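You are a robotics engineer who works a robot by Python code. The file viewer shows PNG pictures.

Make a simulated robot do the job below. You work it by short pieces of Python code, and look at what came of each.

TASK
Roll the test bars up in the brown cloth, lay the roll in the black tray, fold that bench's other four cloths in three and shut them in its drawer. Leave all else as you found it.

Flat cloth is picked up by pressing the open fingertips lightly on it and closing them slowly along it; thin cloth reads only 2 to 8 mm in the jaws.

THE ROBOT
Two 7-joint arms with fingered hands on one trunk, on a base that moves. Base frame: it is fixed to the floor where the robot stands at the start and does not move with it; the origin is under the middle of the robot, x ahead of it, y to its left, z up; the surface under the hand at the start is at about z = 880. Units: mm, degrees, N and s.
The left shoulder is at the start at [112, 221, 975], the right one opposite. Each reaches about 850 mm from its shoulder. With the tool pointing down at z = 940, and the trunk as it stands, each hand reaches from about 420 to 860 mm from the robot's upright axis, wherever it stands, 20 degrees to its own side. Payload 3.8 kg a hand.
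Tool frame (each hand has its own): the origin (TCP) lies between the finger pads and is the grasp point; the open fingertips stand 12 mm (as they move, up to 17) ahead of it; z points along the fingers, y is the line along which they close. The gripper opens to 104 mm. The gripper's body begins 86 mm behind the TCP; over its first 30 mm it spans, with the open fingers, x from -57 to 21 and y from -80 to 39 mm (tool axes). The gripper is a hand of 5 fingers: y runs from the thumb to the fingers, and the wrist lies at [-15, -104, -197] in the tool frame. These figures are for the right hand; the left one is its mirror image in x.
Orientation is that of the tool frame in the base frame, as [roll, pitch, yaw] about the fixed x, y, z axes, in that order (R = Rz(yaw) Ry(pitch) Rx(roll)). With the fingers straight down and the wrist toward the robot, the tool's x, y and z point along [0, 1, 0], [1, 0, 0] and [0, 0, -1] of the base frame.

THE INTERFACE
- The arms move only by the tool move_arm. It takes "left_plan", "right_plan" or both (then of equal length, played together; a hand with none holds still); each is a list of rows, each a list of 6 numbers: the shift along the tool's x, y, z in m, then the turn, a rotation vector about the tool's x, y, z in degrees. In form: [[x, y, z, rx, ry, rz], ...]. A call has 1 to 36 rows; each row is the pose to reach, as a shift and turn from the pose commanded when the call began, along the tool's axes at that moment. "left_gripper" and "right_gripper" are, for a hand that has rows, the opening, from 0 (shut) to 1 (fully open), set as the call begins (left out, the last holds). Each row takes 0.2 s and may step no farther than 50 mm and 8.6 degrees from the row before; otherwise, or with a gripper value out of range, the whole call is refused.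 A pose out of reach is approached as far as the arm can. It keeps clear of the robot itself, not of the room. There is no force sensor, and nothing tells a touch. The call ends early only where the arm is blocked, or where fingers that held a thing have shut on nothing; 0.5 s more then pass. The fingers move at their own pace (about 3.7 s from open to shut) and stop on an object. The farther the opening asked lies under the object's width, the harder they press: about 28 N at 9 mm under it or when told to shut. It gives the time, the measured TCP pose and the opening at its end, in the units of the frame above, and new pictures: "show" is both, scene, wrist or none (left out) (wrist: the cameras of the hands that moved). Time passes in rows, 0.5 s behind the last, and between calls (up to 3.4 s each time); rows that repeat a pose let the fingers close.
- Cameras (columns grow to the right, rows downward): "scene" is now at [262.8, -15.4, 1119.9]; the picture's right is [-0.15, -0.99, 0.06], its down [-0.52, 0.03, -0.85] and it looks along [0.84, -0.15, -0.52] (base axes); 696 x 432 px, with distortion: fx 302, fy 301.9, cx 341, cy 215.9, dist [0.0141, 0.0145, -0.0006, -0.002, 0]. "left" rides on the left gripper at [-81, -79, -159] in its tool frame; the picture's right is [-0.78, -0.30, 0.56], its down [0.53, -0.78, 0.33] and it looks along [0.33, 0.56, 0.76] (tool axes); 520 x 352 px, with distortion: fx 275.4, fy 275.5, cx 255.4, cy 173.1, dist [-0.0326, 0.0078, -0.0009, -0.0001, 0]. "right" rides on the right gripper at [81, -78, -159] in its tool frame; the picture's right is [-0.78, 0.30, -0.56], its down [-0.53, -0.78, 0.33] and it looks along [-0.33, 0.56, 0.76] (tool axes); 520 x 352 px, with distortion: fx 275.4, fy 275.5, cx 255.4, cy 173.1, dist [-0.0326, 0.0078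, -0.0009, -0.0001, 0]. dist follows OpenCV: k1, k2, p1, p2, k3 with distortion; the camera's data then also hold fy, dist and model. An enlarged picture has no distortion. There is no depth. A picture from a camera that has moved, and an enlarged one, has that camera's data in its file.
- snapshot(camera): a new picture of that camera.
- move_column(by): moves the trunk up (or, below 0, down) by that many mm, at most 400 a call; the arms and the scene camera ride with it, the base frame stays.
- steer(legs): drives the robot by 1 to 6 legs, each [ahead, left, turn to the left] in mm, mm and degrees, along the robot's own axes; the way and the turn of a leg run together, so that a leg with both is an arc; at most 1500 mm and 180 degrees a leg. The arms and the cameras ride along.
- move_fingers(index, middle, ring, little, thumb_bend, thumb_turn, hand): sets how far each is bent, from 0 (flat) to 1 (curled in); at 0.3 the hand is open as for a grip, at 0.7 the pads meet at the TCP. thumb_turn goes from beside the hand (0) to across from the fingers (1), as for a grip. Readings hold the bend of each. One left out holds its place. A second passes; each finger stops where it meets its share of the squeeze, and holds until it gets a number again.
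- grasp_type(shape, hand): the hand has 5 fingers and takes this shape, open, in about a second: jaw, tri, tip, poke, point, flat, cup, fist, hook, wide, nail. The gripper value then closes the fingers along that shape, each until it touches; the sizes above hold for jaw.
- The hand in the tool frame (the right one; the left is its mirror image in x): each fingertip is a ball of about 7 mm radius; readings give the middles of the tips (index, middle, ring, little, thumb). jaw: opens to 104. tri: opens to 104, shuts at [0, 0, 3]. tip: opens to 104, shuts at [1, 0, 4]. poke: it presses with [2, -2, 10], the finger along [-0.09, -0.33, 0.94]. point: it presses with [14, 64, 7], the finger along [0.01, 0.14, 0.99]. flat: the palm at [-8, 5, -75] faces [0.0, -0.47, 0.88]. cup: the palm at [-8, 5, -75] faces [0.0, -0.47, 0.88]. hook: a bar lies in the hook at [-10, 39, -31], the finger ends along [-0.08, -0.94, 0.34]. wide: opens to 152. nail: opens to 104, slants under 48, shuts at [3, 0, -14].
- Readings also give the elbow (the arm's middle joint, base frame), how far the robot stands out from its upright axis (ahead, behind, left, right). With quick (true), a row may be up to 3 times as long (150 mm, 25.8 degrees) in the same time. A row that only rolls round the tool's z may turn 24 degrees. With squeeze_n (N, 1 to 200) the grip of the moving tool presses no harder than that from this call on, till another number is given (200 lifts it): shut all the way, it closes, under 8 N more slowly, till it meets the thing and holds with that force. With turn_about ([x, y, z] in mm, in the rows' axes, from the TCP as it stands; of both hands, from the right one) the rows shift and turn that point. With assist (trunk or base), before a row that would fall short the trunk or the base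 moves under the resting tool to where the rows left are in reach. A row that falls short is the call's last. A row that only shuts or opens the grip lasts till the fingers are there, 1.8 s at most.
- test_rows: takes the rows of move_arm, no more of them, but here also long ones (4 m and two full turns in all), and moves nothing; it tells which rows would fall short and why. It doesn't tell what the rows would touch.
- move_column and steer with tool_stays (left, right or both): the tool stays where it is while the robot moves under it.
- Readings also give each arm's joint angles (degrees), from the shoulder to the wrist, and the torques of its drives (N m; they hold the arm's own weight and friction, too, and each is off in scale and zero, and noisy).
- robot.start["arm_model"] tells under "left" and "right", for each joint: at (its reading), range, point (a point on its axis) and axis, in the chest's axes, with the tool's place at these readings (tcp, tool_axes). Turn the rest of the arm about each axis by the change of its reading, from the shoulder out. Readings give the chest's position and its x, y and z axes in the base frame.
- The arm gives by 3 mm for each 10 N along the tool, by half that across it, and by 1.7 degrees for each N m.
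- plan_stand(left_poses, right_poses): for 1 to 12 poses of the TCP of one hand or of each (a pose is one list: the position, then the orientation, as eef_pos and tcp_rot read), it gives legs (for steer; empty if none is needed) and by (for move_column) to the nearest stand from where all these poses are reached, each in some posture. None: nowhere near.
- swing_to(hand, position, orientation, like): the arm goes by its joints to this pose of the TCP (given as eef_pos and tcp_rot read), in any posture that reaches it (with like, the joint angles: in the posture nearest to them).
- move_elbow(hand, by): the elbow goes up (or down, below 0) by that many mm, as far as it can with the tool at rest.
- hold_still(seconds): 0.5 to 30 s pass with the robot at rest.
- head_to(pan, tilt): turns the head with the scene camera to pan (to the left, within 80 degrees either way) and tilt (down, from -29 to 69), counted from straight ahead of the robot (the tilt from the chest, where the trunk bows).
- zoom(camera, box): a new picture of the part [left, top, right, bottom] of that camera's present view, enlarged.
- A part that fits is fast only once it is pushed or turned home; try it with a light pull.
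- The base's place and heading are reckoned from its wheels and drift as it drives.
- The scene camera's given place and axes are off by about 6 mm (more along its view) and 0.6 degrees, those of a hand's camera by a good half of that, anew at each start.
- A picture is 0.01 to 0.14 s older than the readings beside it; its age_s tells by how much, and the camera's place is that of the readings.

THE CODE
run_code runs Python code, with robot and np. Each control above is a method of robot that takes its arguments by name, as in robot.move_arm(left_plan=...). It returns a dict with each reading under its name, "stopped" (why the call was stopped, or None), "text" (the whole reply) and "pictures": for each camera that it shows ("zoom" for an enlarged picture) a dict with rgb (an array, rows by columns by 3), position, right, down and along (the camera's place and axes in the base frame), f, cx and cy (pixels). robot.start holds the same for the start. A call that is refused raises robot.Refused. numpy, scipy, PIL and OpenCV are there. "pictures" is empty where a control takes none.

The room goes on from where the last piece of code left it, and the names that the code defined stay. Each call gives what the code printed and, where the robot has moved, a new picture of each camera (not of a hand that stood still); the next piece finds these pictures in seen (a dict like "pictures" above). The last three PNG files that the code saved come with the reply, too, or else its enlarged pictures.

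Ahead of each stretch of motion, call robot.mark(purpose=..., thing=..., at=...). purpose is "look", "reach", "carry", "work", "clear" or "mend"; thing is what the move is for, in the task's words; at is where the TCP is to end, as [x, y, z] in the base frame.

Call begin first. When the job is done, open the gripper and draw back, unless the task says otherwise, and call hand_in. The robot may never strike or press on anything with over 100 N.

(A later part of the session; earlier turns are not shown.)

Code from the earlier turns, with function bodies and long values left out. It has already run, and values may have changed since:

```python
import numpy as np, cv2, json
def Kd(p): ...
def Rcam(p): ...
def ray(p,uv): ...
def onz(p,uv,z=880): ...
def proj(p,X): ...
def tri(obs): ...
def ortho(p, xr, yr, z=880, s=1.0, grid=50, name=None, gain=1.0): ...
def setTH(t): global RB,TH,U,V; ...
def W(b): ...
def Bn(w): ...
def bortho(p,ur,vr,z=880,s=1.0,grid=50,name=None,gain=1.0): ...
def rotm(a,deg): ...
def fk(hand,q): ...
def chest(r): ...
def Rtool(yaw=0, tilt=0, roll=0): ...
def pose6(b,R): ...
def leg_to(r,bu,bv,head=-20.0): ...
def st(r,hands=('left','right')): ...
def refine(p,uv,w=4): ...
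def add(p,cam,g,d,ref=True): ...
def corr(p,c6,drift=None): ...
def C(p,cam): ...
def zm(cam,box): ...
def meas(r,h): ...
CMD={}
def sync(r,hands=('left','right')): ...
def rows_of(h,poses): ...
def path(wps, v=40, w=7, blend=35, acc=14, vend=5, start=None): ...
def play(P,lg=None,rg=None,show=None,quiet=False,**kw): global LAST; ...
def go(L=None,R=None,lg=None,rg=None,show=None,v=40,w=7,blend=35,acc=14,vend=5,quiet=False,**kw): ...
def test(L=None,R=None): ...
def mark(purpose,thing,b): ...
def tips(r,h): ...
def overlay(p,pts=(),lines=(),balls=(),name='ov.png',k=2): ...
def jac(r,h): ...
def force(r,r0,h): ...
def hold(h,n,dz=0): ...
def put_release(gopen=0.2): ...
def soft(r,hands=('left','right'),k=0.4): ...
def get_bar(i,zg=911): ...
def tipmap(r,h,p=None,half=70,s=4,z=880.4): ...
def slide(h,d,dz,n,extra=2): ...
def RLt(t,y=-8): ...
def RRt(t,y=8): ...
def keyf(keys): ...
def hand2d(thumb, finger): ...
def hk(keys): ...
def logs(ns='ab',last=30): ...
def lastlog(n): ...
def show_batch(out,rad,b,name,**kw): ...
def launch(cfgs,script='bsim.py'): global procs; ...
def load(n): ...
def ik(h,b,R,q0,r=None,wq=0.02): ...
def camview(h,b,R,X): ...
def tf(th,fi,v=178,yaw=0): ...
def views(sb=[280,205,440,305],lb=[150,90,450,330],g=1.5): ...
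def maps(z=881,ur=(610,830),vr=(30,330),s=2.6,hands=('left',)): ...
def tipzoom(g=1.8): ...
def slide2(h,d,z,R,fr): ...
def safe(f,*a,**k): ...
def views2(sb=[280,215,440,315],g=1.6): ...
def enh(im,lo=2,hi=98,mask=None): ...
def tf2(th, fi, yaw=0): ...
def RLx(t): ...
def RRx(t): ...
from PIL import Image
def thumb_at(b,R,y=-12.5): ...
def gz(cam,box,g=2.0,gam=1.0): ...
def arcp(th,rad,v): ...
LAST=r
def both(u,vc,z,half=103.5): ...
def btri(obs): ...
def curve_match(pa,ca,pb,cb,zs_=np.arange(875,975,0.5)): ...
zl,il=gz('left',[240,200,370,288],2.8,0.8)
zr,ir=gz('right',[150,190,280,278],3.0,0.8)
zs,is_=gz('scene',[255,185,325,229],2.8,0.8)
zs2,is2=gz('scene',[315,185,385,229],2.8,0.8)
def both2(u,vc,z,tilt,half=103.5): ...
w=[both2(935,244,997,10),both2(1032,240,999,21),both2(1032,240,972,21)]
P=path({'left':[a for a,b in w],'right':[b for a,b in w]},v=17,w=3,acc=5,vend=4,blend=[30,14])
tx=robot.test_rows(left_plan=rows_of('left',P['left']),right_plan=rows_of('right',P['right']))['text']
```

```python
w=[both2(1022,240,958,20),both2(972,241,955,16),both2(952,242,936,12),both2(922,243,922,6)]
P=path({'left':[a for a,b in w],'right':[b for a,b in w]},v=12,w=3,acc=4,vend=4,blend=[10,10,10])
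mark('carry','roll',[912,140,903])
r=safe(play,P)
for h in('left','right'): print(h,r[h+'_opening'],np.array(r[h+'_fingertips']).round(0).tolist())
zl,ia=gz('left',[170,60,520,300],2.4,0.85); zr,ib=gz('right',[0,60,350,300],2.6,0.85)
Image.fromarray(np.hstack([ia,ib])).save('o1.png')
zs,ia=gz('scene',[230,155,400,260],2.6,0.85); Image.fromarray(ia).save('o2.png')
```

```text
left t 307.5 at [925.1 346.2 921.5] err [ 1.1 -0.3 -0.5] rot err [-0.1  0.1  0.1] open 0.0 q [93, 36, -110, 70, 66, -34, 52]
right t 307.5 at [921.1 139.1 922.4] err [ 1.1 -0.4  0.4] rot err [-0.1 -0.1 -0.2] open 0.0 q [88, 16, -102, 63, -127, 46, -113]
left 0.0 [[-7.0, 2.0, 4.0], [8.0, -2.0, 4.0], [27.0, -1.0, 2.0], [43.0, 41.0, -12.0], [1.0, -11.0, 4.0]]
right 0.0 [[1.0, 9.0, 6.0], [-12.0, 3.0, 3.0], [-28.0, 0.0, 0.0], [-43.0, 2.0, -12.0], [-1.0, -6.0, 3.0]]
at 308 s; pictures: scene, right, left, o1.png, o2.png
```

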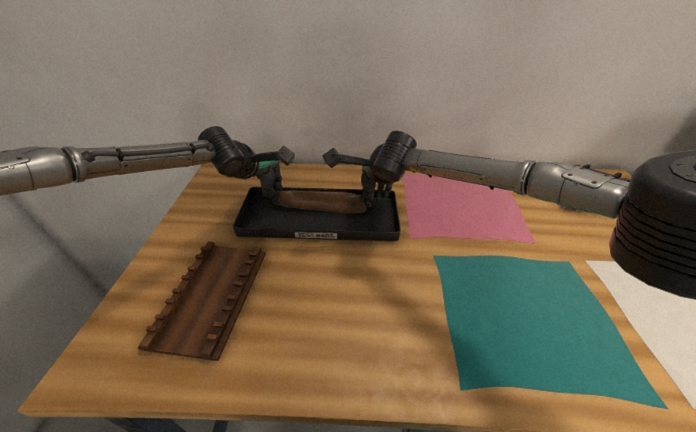

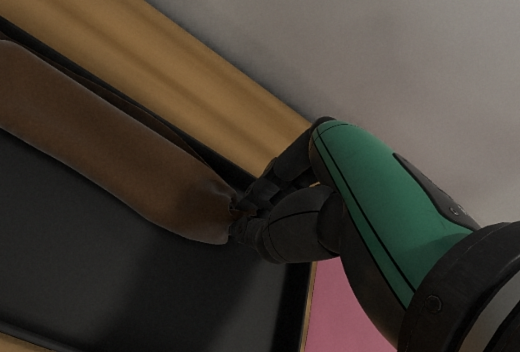

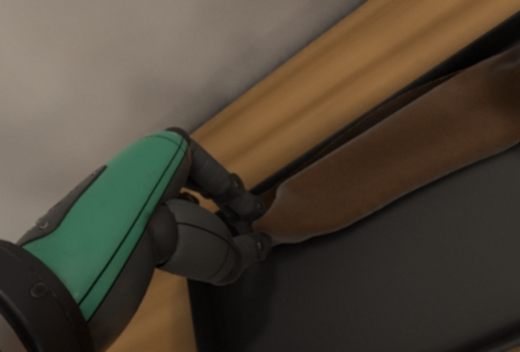

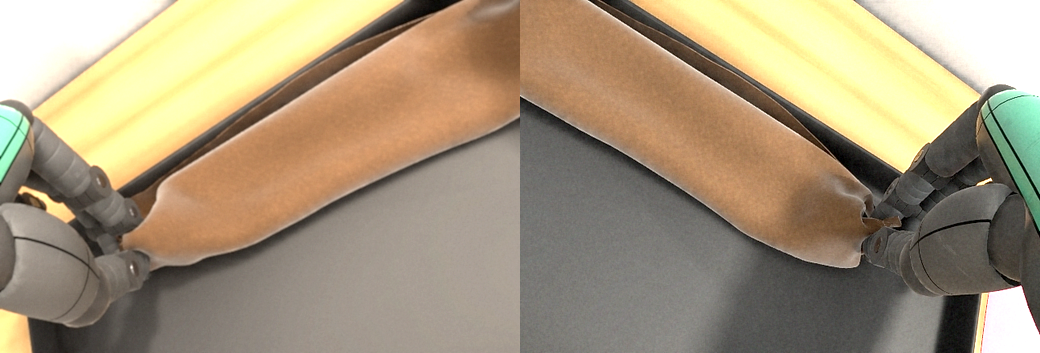

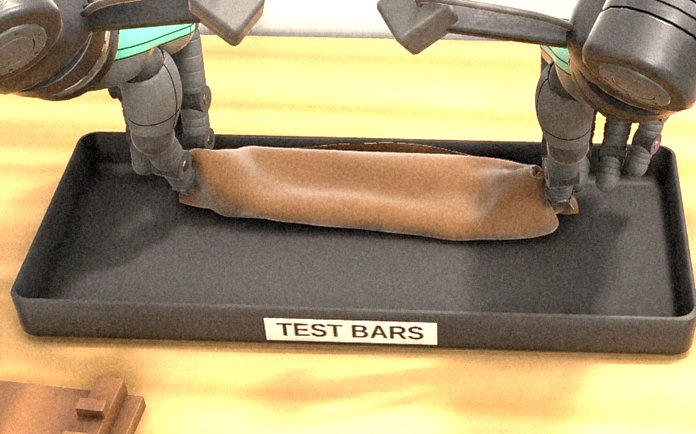

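```python
zs2,ia=gz('scene',[225,160,410,275],2.6,0.85); Image.fromarray(ia).save('o2.png')
Image.fromarray(bortho(zs2,(780,1020),(40,460),z=905,s=2.5,grid=20,gain=2.6)).save('o1.png')
# earlier view (before sweep) was taken with the same head pose
Image.fromarray(bortho(zs if False else C(seen['scene'],'scene'),(780,1020),(40,460),z=905,s=2.5,grid=20,gain=2.6)).save('o3.png') if False else None
ims=[]
for h,vr in(('left',(230,450)),('right',(50,270))):
    b=bortho(C(robot.snapshot(camera=h)['pictures'][h],h),(800,1000),vr,z=905,s=3,grid=20,gain=2.4); ims.append(b)
Image.fromarray(np.hstack(ims)).save('o3.png')
```

```text
at 308 s; pictures: o2.png, o1.png, o3.png
```

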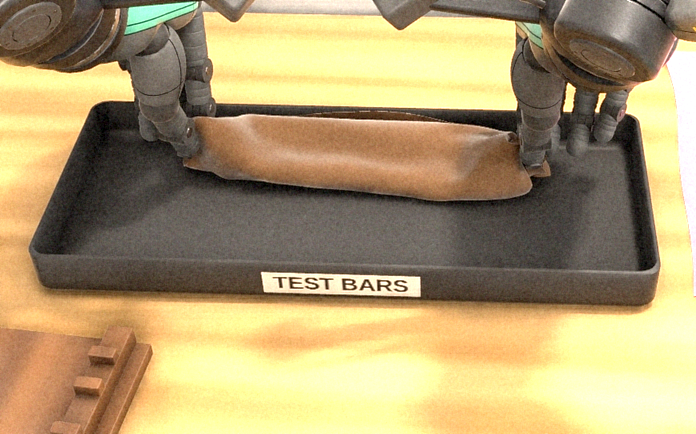

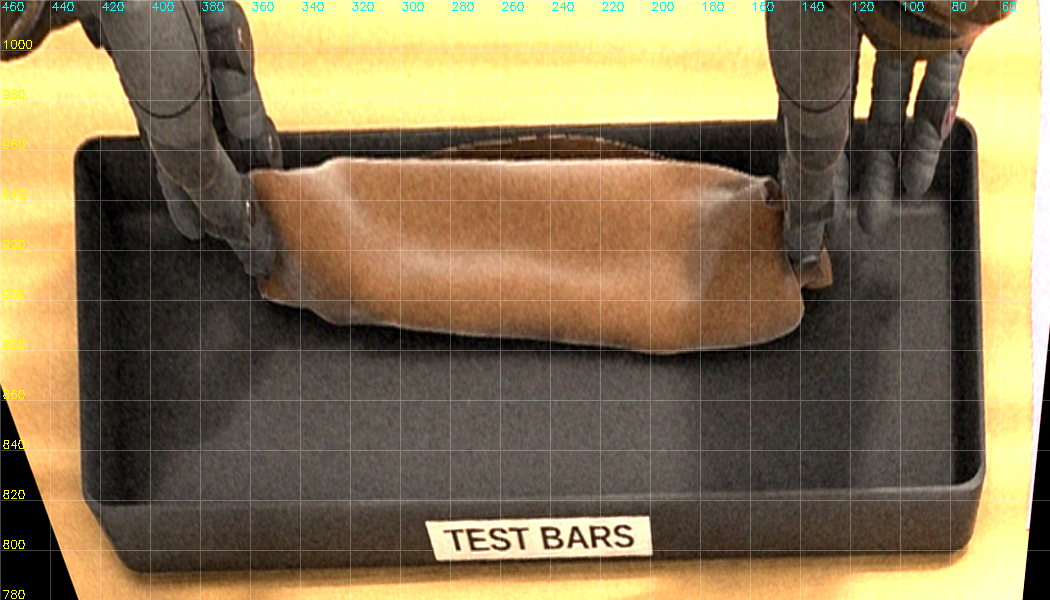

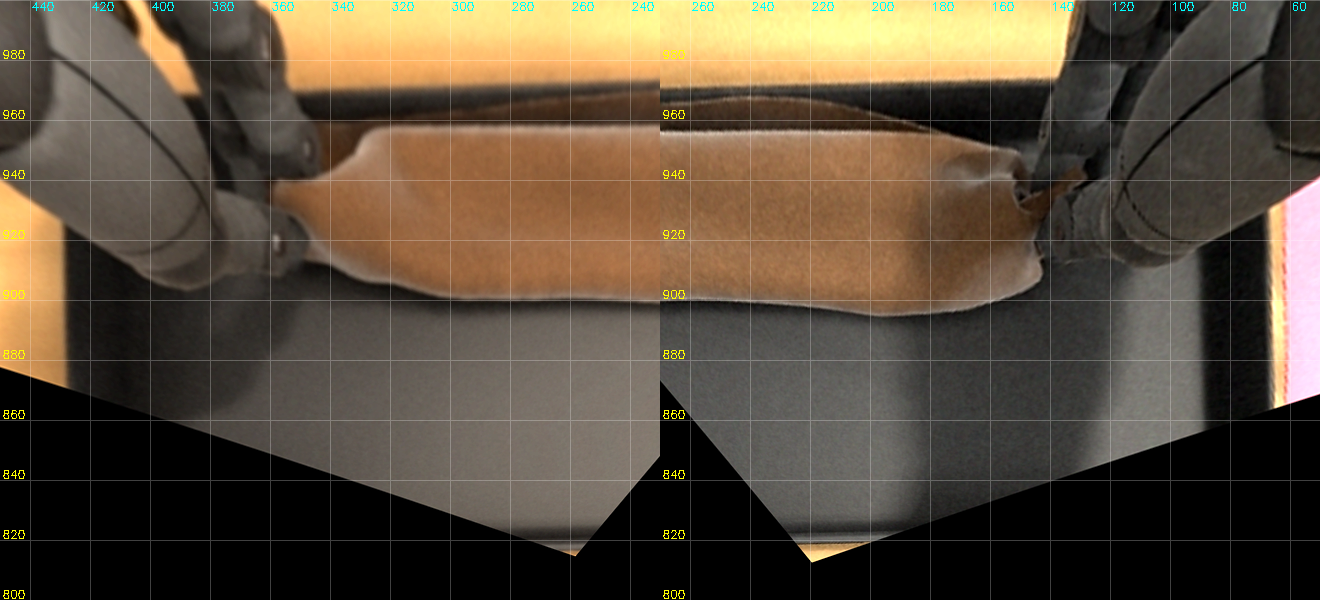

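```python
w=[both2(923,243,904,3,half=105.5)]
r=safe(go,L=[w[0][0]],R=[w[0][1]],v=8,w=2,acc=4,vend=3)
mark('clear','roll',[912,136,904])
r=safe(play,{'left':slide2('left',-9,904,w[0][0][1],[0.45,0.8,1.0]),'right':slide2('right',-9,904,w[0][1][1],[0.45,0.8,1.0])},lg=0.22,rg=0.22)
for h in('left','right'): print(h,r[h+'_opening'],np.array(r[h+'_fingertips']).round(0).tolist())
zl,ia=gz('left',[170,60,520,300],2.4,0.85); zr,ib=gz('right',[0,60,350,300],2.6,0.85)
Image.fromarray(np.hstack([ia,ib])).save('o1.png')
zs,ia=gz('scene',[230,155,400,260],2.6,0.85); Image.fromarray(ia).save('o2.png')
```

```text
left t 308.6 at [925.7 347.6 905.5] err [ 0.7 -0.9  1.5] rot err [-0.3 -0.1  0. ] open 0.0 q [91, 34, -109, 65, 72, -35, 45]
right t 308.6 at [921.6 137.5 905.7] err [0.6 0.  1.7] rot err [ 0.1 -0.1 -0. ] open 0.0 q [86, 14, -102, 58, -122, 45, -119]
left t 309.7 at [915.4 347.6 907.1] err [-0.6 -1.4  3.1] rot err [-0.  -0.5 -0.6] open 23.2 q [92, 36, -109, 69, 69, -35, 48]
right t 309.7 at [911.8 137.  904.3] err [-0.2 -0.   0.3] rot err [ 0.  -0.1 -0. ] open 24.5 q [87, 15, -102, 62, -123, 46, -116]
left 23.2 [[-6.0, 19.0, 4.0], [12.0, 11.0, 0.0], [26.0, 13.0, -2.0], [43.0, 32.0, -13.0], [0.0, -20.0, 4.0]]
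right 24.5 [[6.0, 20.0, 4.0], [-11.0, 20.0, 4.0], [-26.0, 19.0, -0.0], [-43.0, 20.0, -12.0], [-0.0, -20.0, 3.0]]
at 310 s; pictures: scene, right, left, o1.png, o2.png
```

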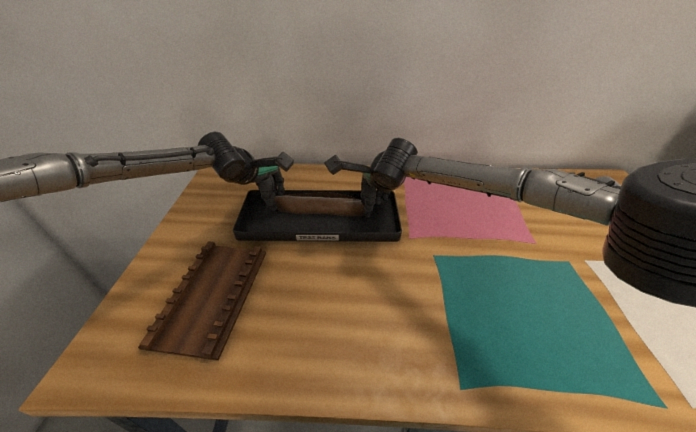

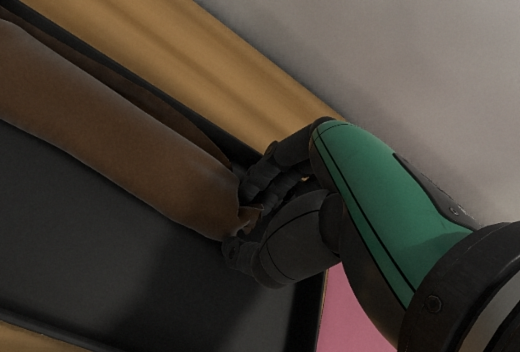

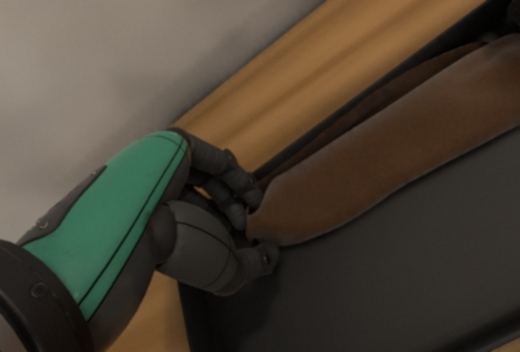

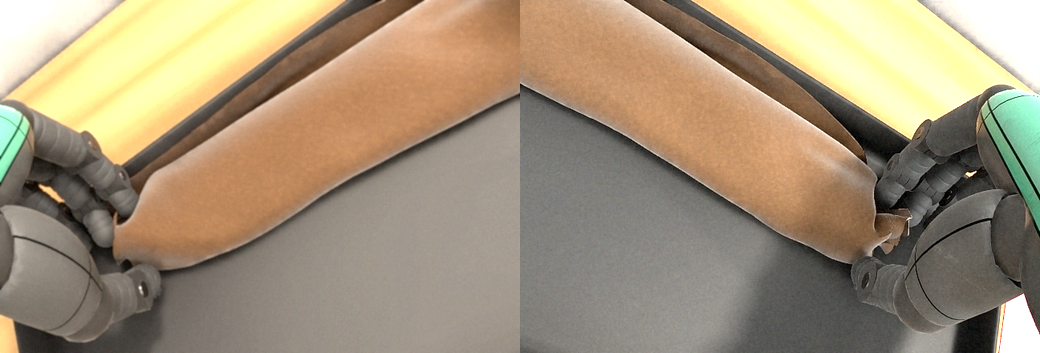

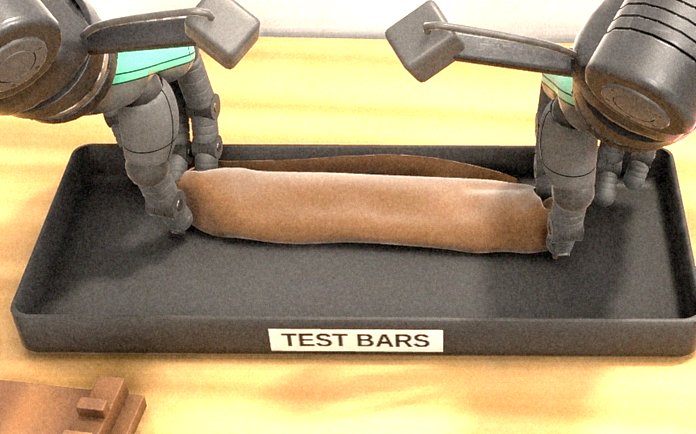

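```python
pl=CMD['left'][0]; pr=CMD['right'][0]; RLa=CMD['left'][1]; RRa=CMD['right'][1]
mark('clear','roll',[880,110,985])
r=safe(go,L=[(pl+[0,8,45],RLa),(pl+[-35,15,80],RLa)],R=[(pr+[0,-8,45],RRa),(pr+[-35,-25,80],RRa)],v=22,acc=7,vend=8,blend=15)
zs,ia=gz('scene',[225,160,410,275],2.6,0.85); Image.fromarray(ia).save('o2.png')
Image.fromarray(bortho(zs,(780,1020),(40,460),z=905,s=2.5,grid=20,gain=2.6)).save('o1.png')
zl,ia=gz('left',[170,60,520,300],2.4,0.85); zr,ib=gz('right',[0,60,350,300],2.6,0.85)
Image.fromarray(np.hstack([ia,ib])).save('o3.png')
```

```text
left t 312.3 at [881.3 363.2 983.3] err [ 0.3 -0.7 -0.7] rot err [-0.2  0.1 -0. ] open 22.9 q [101, 46, -108, 85, 70, -44, 50]
right t 312.3 at [877.9 112.  982.6] err [ 0.9 -0.  -1.4] rot err [0. 0. 0.] open 24.8 q [95, 27, -100, 81, -122, 55, -114]
at 312 s; pictures: scene, right, left, o2.png, o1.png, o3.png
```

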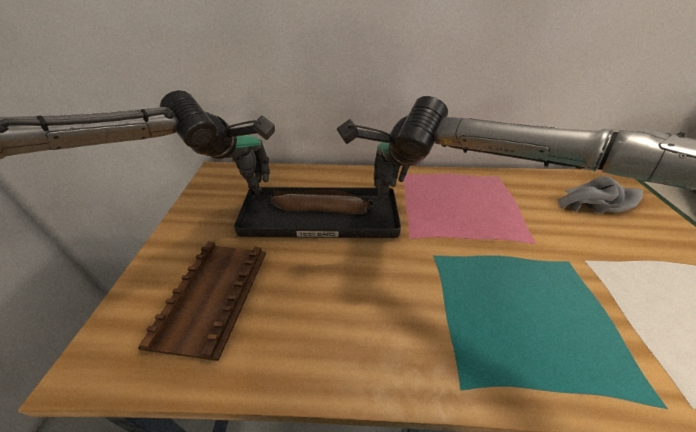

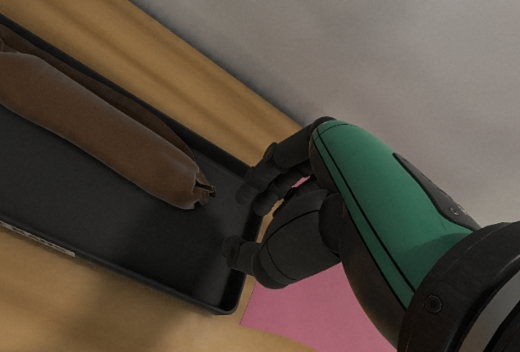

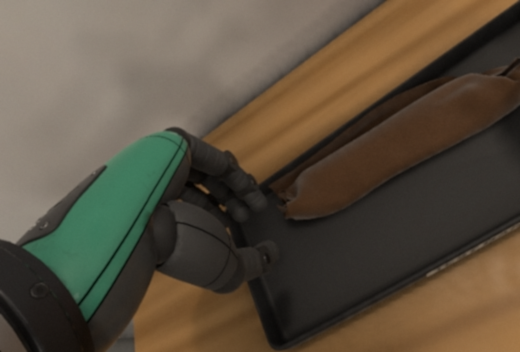

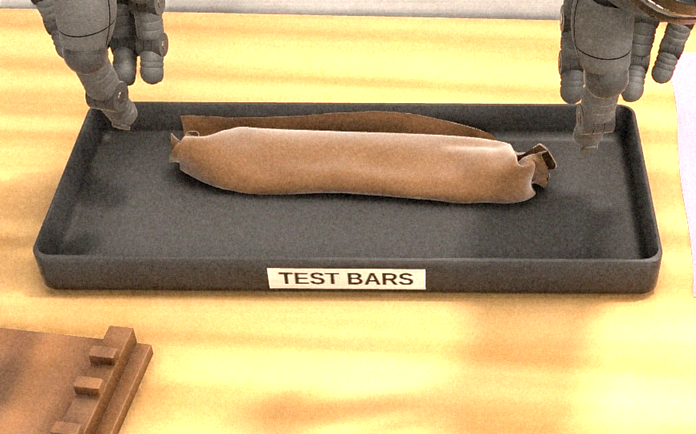

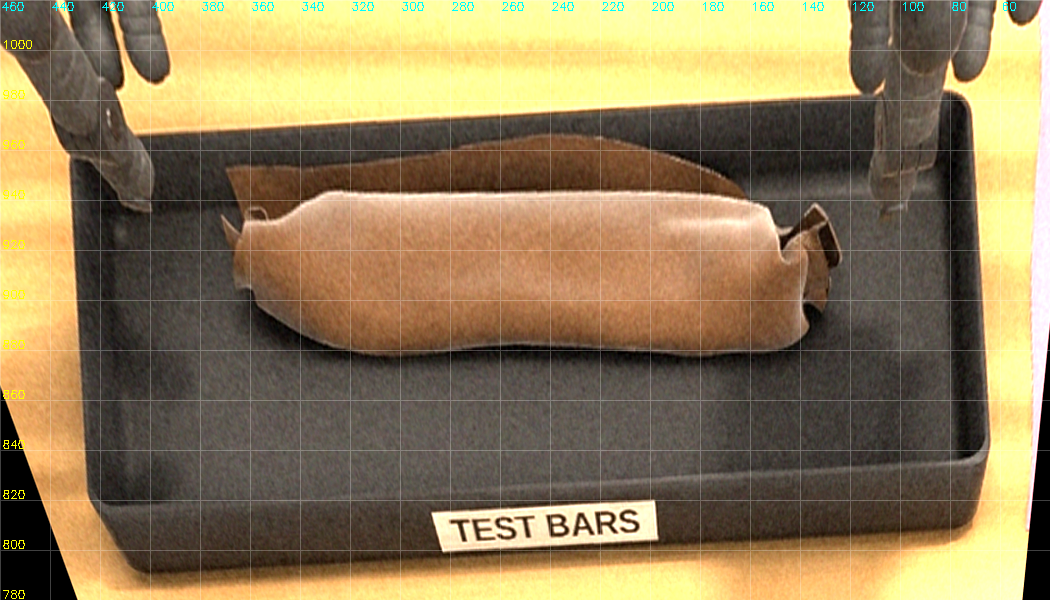

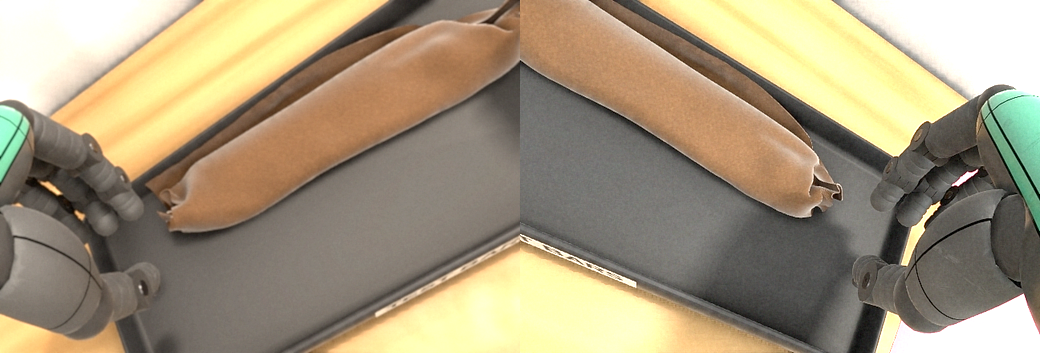

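```python
for h in('left','right'): print(h,robot.start['arm_model'][h]['range'])
def tst(L=None,R=None,n=200):
    a={}
    if L is not None: a['left_plan']=rows_of('left',L)
    if R is not None: a['right_plan']=rows_of('right',R)
    tx=robot.test_rows(**a)['text']; out=[l[:n] for l in tx.split('\n') if 'fingertips' not in l]; print('   ',out); return 'every row is in reach' in tx
RLf=Rtool(yaw=-4,tilt=1,roll=-3); RRf=Rtool(yaw=4,tilt=1,roll=3)
for d in (300,330,360,720,740,760):
    print(d); tst(L=[(np.array([244+d,153+120,893.]),RLf)],R=[(np.array([244+d,153-120,893.]),RRf)])
p=C(robot.snapshot(camera='scene')['pictures']['scene'],'scene')
Image.fromarray(bortho(p,(480,1140),(-620,100),z=880,s=1.5,grid=50,gain=1.4)).save('o1.png')
zg,ig=gz('scene',[545,160,660,232],1.8); Image.fromarray(ig).save('o2.png'); GREY1=zg
```

```text
left [[-66.0, 170.0], [-23.0, 147.0], [-147.0, 147.0], [2.0, 144.0], [-164.0, 164.0], [-115.0, 115.0], [-172.0, 172.0]]
right [[-66.0, 170.0], [-23.0, 147.0], [-147.0, 147.0], [2.0, 144.0], [-164.0, 164.0], [-115.0, 115.0], [-172.0, 172.0]]
300
    ['left hand would fall short: row 1 (row 1: joint 4 at its end (1 is at the shoulder); short by 49.0 mm and 0.0 degrees; the last pose is in reach with the trunk moved by 50.0 mm; with assist the robot ', 'right hand would fall short: row 1 (row 1: joint 4 at its end (1 is at the shoulder); short by 45.0 mm and 0.0 degrees; the last pose is in reach with the trunk moved by 50.0 mm; with assist the robot']
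330
    ['left hand would fall short: row 1 (row 1: joint 4 at its end (1 is at the shoulder); short by 5.0 mm and 0.0 degrees; the last pose is in reach with the trunk moved by 50.0 mm; with assist the robot l', 'right hand would fall short: row 1 (row 1: joint 4 at its end (1 is at the shoulder); short by 9.0 mm and 0.0 degrees; the last pose is in reach with the trunk moved by 50.0 mm; with assist the robot ']
360
    ['every row is in reach']
720
    ['every row is in reach']
740
    ['every row is in reach']
760
    ['left hand would fall short: row 1 (row 1: the arm is stretched; short by 23.0 mm and 0.0 degrees; the last pose is in reach with the trunk moved by -150.0 mm; with assist the robot looks for a place f', 'right hand would fall short: row 1 (row 1: the arm is stretched; short by 22.0 mm and 0.0 degrees; the last pose is in reach with the trunk moved by -150.0 mm; with assist the robot looks for a place ']
at 312 s; pictures: scene, o1.png, o2.png
```

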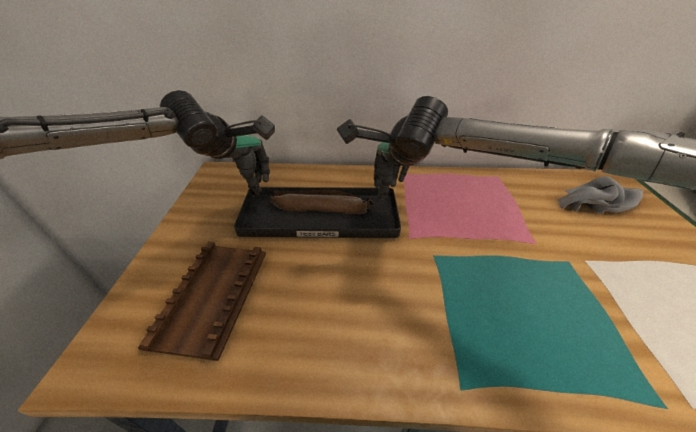

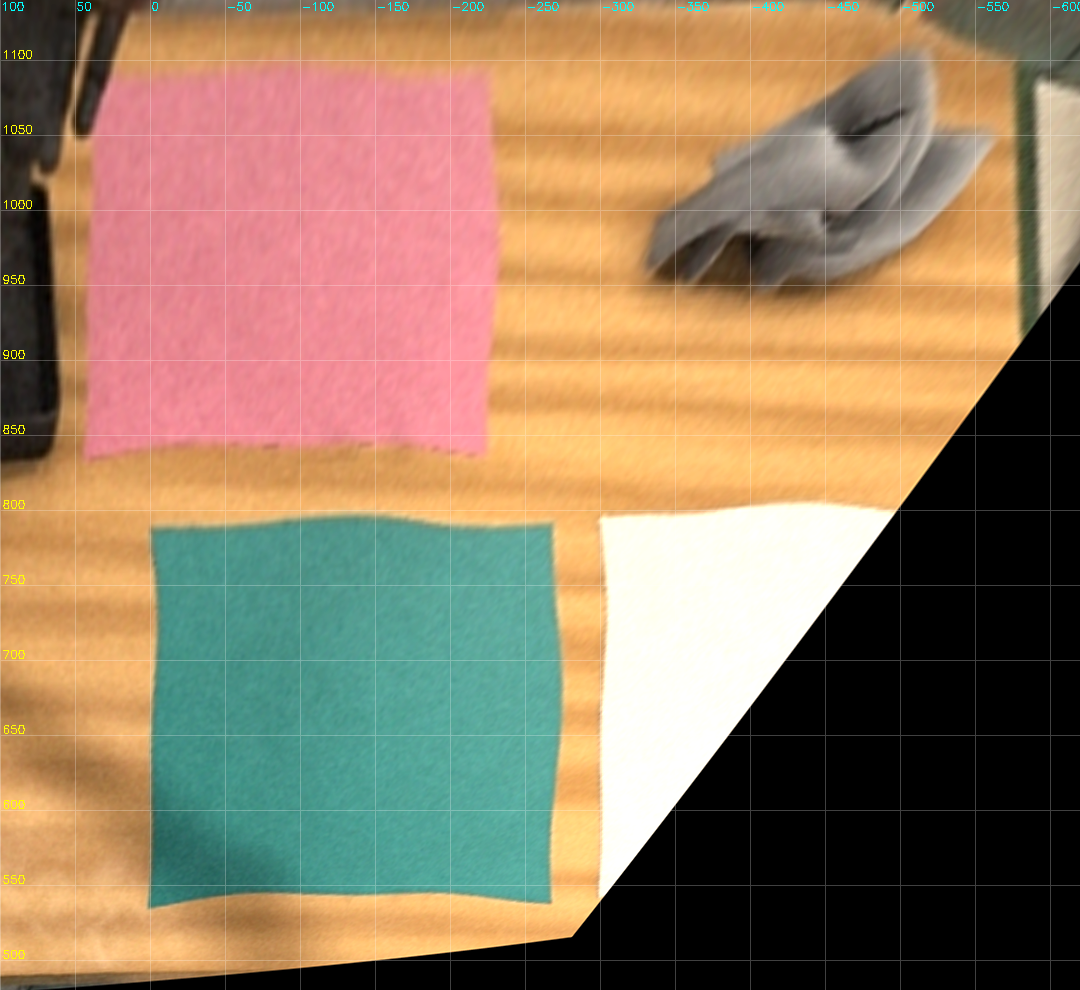

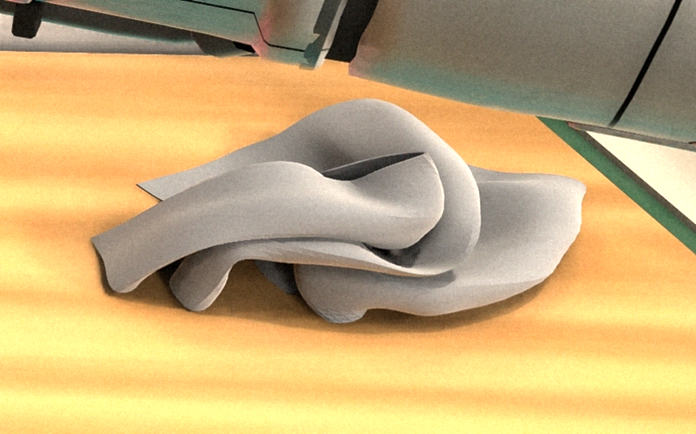

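```python
mark('reach','teal cloth',[706,-254,893])
lg_=leg_to(LAST,192,-118); print(lg_)
r=robot.steer(legs=[lg_]); LAST=r; print(r['stopped']); st(r); sync(r)
p=C(r['pictures']['scene'],'scene')
Image.fromarray(bortho(p,(480,1140),(-620,100),z=880,s=1.5,grid=50,gain=1.4)).save('o1.png')
zg,ig=gz('scene',[430,140,545,212],1.8); Image.fromarray(ig).save('o2.png'); GREY2=zg
```

```text
[-52.89789487628625, -271.2039717399875, -0.3999999999999986]
None
t 314.7 stop None base [ 190.  -121.3] -20.3 chest z 1226.4
left [830.1  78.5 982.9] y [ 1.   -0.06  0.05] z [ 0.04 -0.09 -0.99] open 22.9 q [100.8, 46.2, -108.2, 85.0, 70.0, -43.7, 49.5] elb [ 446.  289. 1242.]
right [ 823.9 -172.3  983.2] y [1.   0.04 0.05] z [ 0.05  0.09 -0.99] open 24.8 q [95.0, 27.1, -100.0, 81.1, -121.5, 54.9, -113.7] elb [ 492. -452. 1224.]
at 315 s; pictures: scene, right, left, o1.png, o2.png
```

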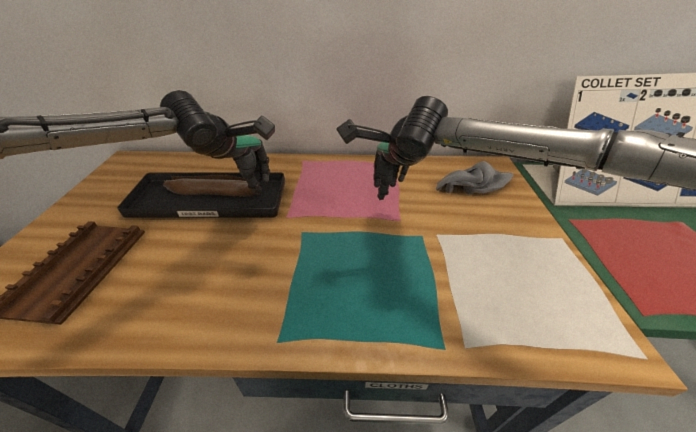

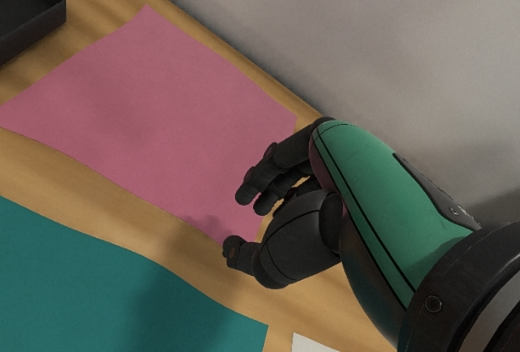

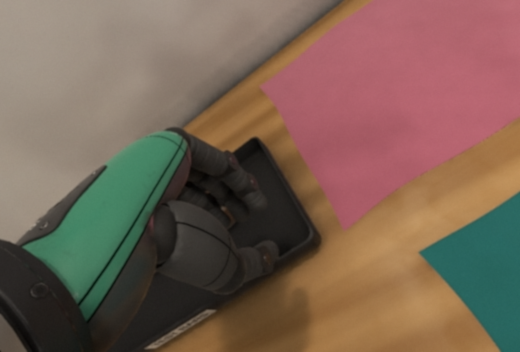

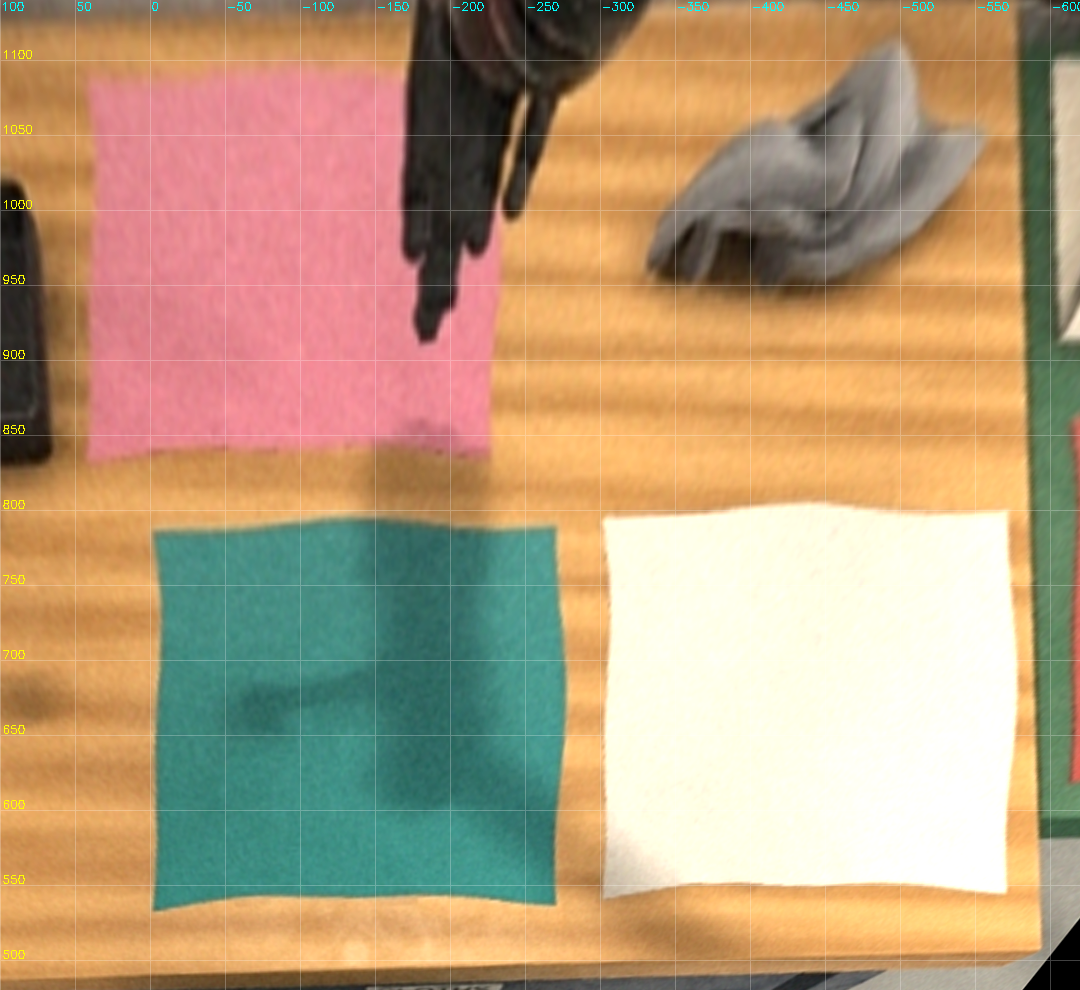

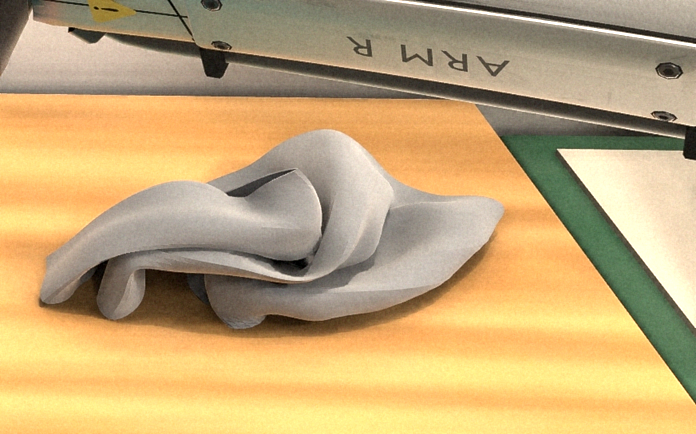

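```python
tgt=np.array([703,-254,975.])
p6=pose6(tgt,RRf); print(p6)
try:
    r=robot.swing_to(hand='right',position=list(map(float,p6[:3])),orientation=list(map(float,p6[3:])),like=[98,45,-110,105,55,-50,65]); LAST=r; print(r['stopped']); st(r); sync(r,['right'])
except robot.Refused as e: print('refused',e)
```

```text
[573.7307960077737, -479.1220864375658, 975.0, 179.0, -3.0000000000000044, 73.99999999999999]
None
t 318.7 stop None base [ 190.  -121.2] -20.4 chest z 1227.5
left [830.2  77.1 983.2] y [ 1.   -0.06  0.05] z [ 0.04 -0.09 -0.99] open 22.9 q [100.7, 46.1, -108.2, 84.9, 70.0, -43.5, 49.5] elb [ 446.  289. 1243.]
right [ 702.9 -254.2  974.7] y [1.   0.07 0.02] z [ 0.01  0.06 -1.  ] open 24.8 q [97.6, 52.3, -103.7, 114.8, 52.2, -60.0, 72.2] elb [ 420. -558. 1231.]
at 319 s; pictures: scene, right
```

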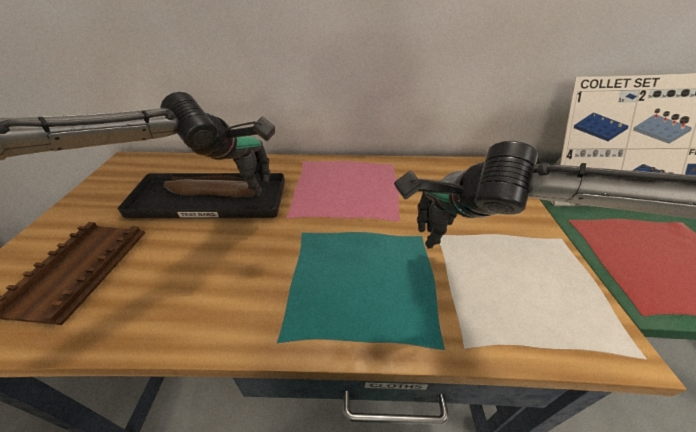

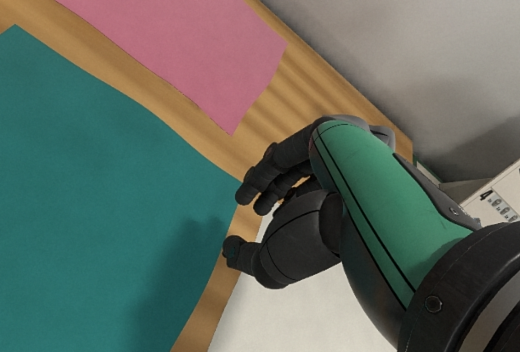

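```python
pl=np.array([703,-21,892.3]); pr=np.array([703,-254,892.3])
mark('reach','teal cloth',pr)
r=safe(go,L=[(pl+[10,8,35],RLf),(pl,RLf)],R=[(pr+[0,0,35],RRf),(pr,RRf)],lg=0.40,rg=0.41,v=30,acc=11,vend=3,blend=22)
for h in('left','right'): print(h,r[h+'_opening'],tips(r,h).round(1).tolist())
Image.fromarray(np.hstack([tipmap(r,'left',half=80,s=3),tipmap(r,'right',half=80,s=3)])).save('o1.png')
```

```text
left t 321.0 at [702.7 -22.1 894.5] err [-0.3 -1.1  2.2] rot err [-0.2 -0.2  0. ] open 39.7 q [93, 44, -112, 110, 41, -55, 85]
right t 321.0 at [ 702.9 -253.9  893.8] err [-0.1  0.1  1.5] rot err [-0.3 -0.   0.4] open 43.1 q [90, 49, -108, 110, 41, -54, 78]
left 39.7 [[730.1, -29.8, 891.0], [731.5, -13.3, 890.3], [732.8, 3.0, 893.4], [735.2, 18.5, 904.9], [675.4, -20.4, 890.9]]
right 43.1 [[730.1, -245.9, 890.1], [732.6, -262.6, 890.3], [734.4, -279.7, 892.4], [736.9, -294.8, 904.2], [674.5, -256.0, 890.4]]
at 321 s; pictures: scene, right, left, o1.png
```

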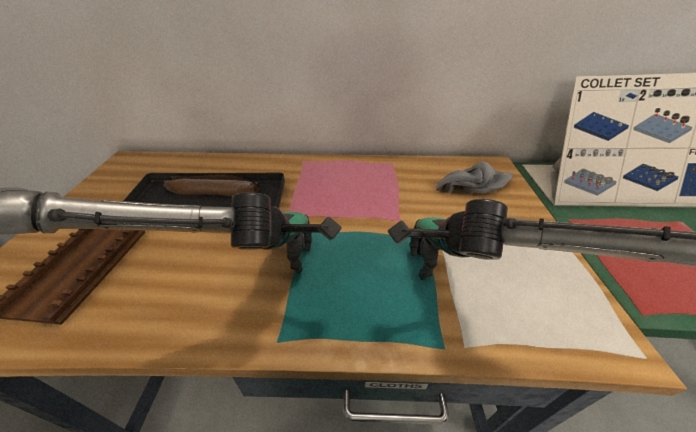

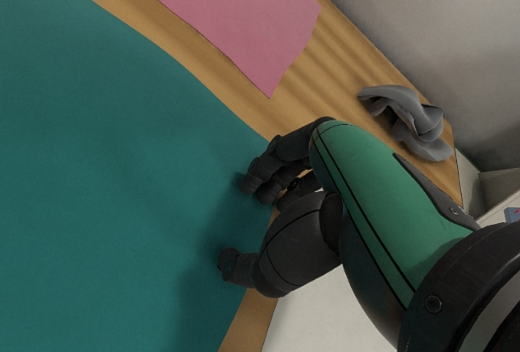

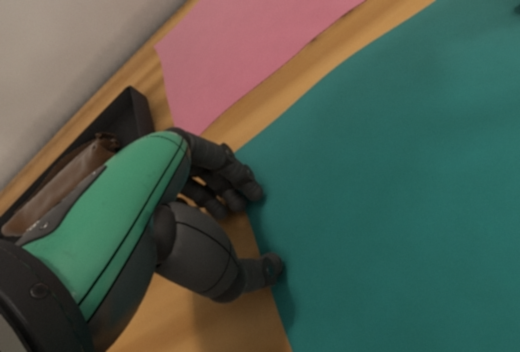

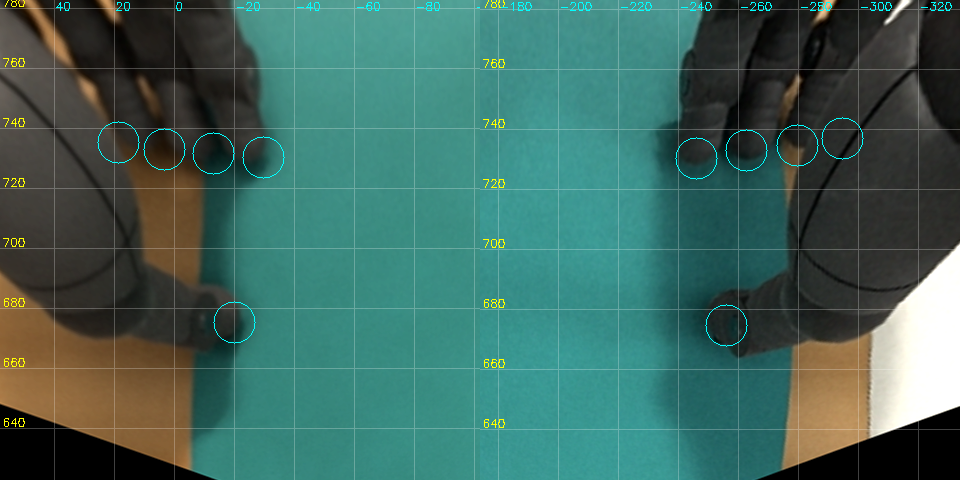

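```python
mark('work','teal cloth',[560,-254,900])
fr=[0.3,0.45,0.6,0.75,0.9,1.0,1.0]
def sl(h,d,z,R,fr):
    p=CMD[h][0]; return [(np.array([p[0]+d*f,p[1],z]),R) for f in fr]
r=safe(play,{'left':sl('left',-19,892.0,RLf,fr),'right':sl('right',-19,891.3,RRf,fr)},lg=0,rg=0,squeeze_n=10)
for h in('left','right'): print(h,r[h+'_opening'],np.array(r[h+'_fingertips']).round(0).tolist())
tipzoom(1.8)
zs,ia=gz('scene',[265,215,465,360],1.8); Image.fromarray(ia).save('o2.png')
```

```text
left t 322.9 at [683.9 -23.5 895. ] err [-0.1 -2.5  3. ] rot err [-0.  -0.3 -0.1] open 0.0 q [93, 46, -112, 114, 39, -57, 87]
right t 322.9 at [ 683.4 -253.5  894.3] err [-0.6  0.5  3. ] rot err [-0.2 -0.1  0.5] open 0.0 q [89, 51, -108, 114, 39, -56, 80]
left 0.0 [[-7.0, 4.0, 4.0], [11.0, 3.0, 5.0], [28.0, -1.0, 1.0], [42.0, 4.0, -12.0], [-0.0, -12.0, 4.0]]
right 0.0 [[6.0, 5.0, 5.0], [-11.0, 6.0, 4.0], [-28.0, 1.0, 1.0], [-43.0, 4.0, -12.0], [0.0, -10.0, 4.0]]
at 323 s; pictures: scene, right, left, o1.png, o2.png
```

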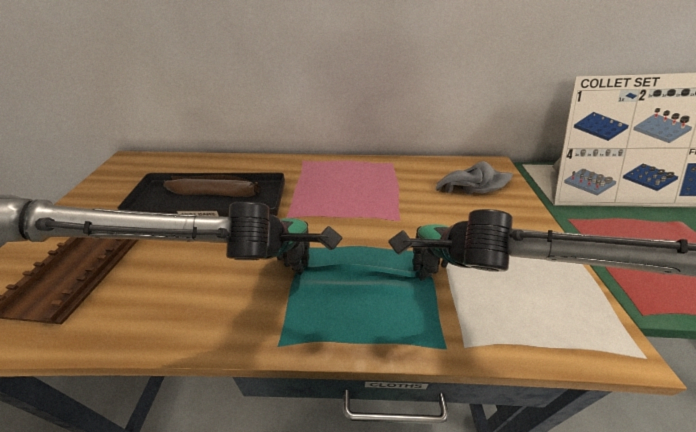

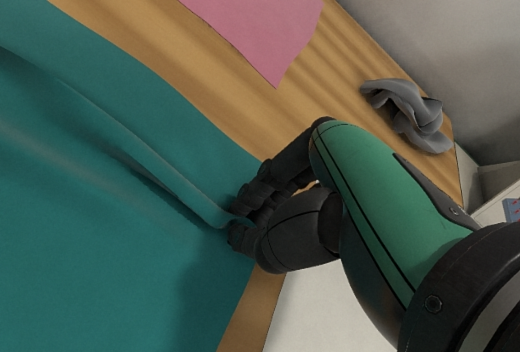

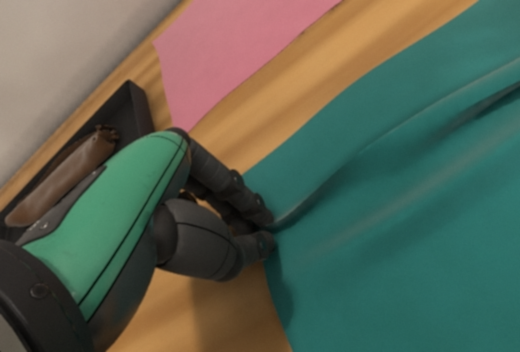

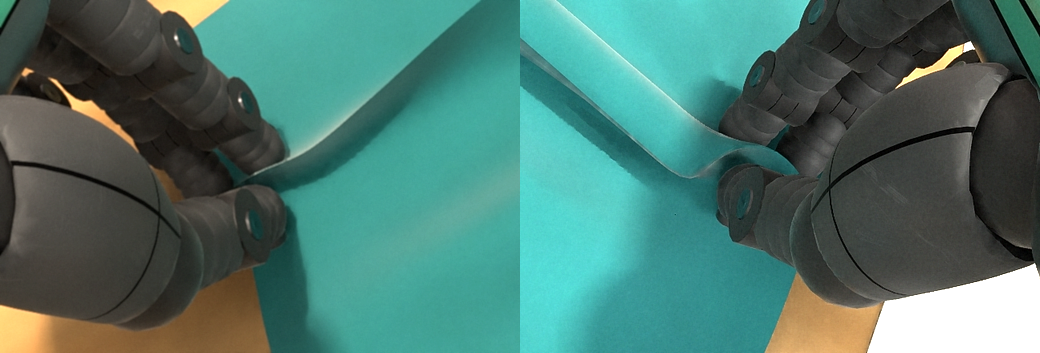

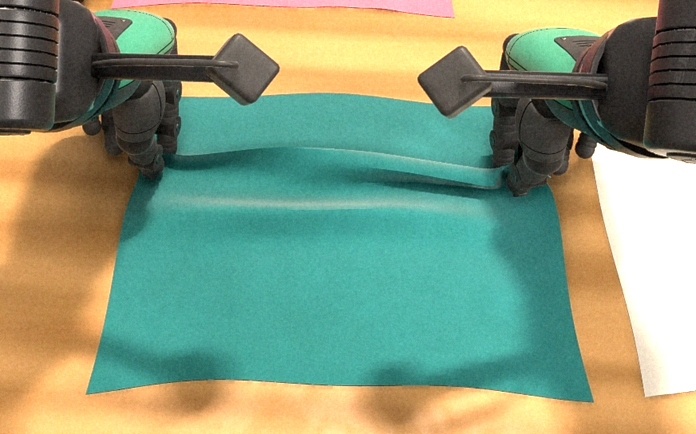

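```python
def RLq(t,yaw=4,roll=3): return Rtool(yaw=-yaw,tilt=t,roll=-roll)
def RRq(t,yaw=4,roll=3): return Rtool(yaw=yaw,tilt=t,roll=roll)
def two(wl,vl,vr,dul=0,dur=0):
    return [(np.array([u+dul,vl,z]),RLq(t)) for u,z,t in wl],[(np.array([u+dur,vr,z]),RRq(t)) for u,z,t in wl]
for T in(25,18,12):
    L_,R_=two([(676,912,1),(640,944,6),(605,940,T*0.6),(562,905,T)],-19.5,-255.5)
    P=path({'left':L_,'right':R_},v=18,w=4,acc=7,vend=4,blend=18); print(T,len(P['left'])); tst(P['left'],P['right'])
```

```text
25 11
    ['every row is in reach']
18 11
    ['every row is in reach']
12 11
    ['every row is in reach']
at 323 s; pictures: scene
```

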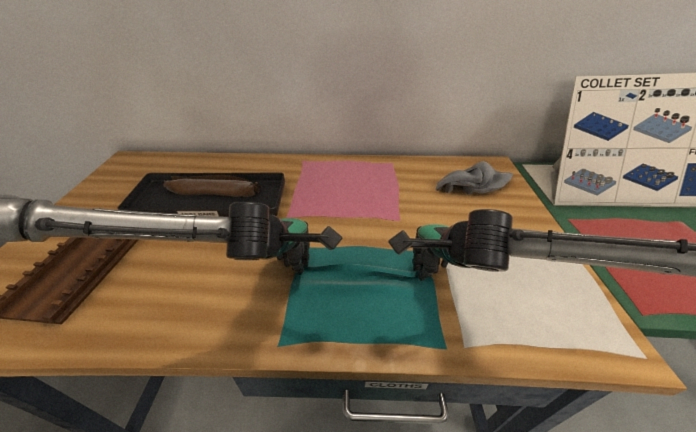

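```python
L_,R_=two([(678,914,1),(645,942,6)],-19.5,-255.5)
r=safe(go,L=L_,R=R_,v=16,w=4,acc=7,vend=8,blend=18)
for h in('left','right'): print(h,r[h+'_opening'],np.array(r[h+'_fingertips']).round(0).tolist())
tipzoom(1.8)
zs,ia=gz('scene',[265,215,465,360],1.8); Image.fromarray(ia).save('o2.png')
```

```text
left t 324.6 at [644.8 -21.4 942.3] err [-0.2 -1.9  0.3] rot err [ 0.  -0.  -0.2] open 0.0 q [97, 52, -111, 128, 34, -65, 91]
right t 324.6 at [ 644.6 -255.1  942.3] err [-0.4  0.4  0.3] rot err [-0.3 -0.   0.2] open 0.0 q [93, 59, -108, 129, 34, -62, 85]
left 0.0 [[-7.0, 3.0, 4.0], [10.0, 1.0, 5.0], [28.0, -1.0, 1.0], [43.0, 3.0, -12.0], [0.0, -11.0, 4.0]]
right 0.0 [[7.0, 3.0, 5.0], [-10.0, 6.0, 5.0], [-28.0, -0.0, 1.0], [-43.0, 2.0, -12.0], [-0.0, -10.0, 4.0]]
at 325 s; pictures: scene, right, left, o1.png, o2.png
```

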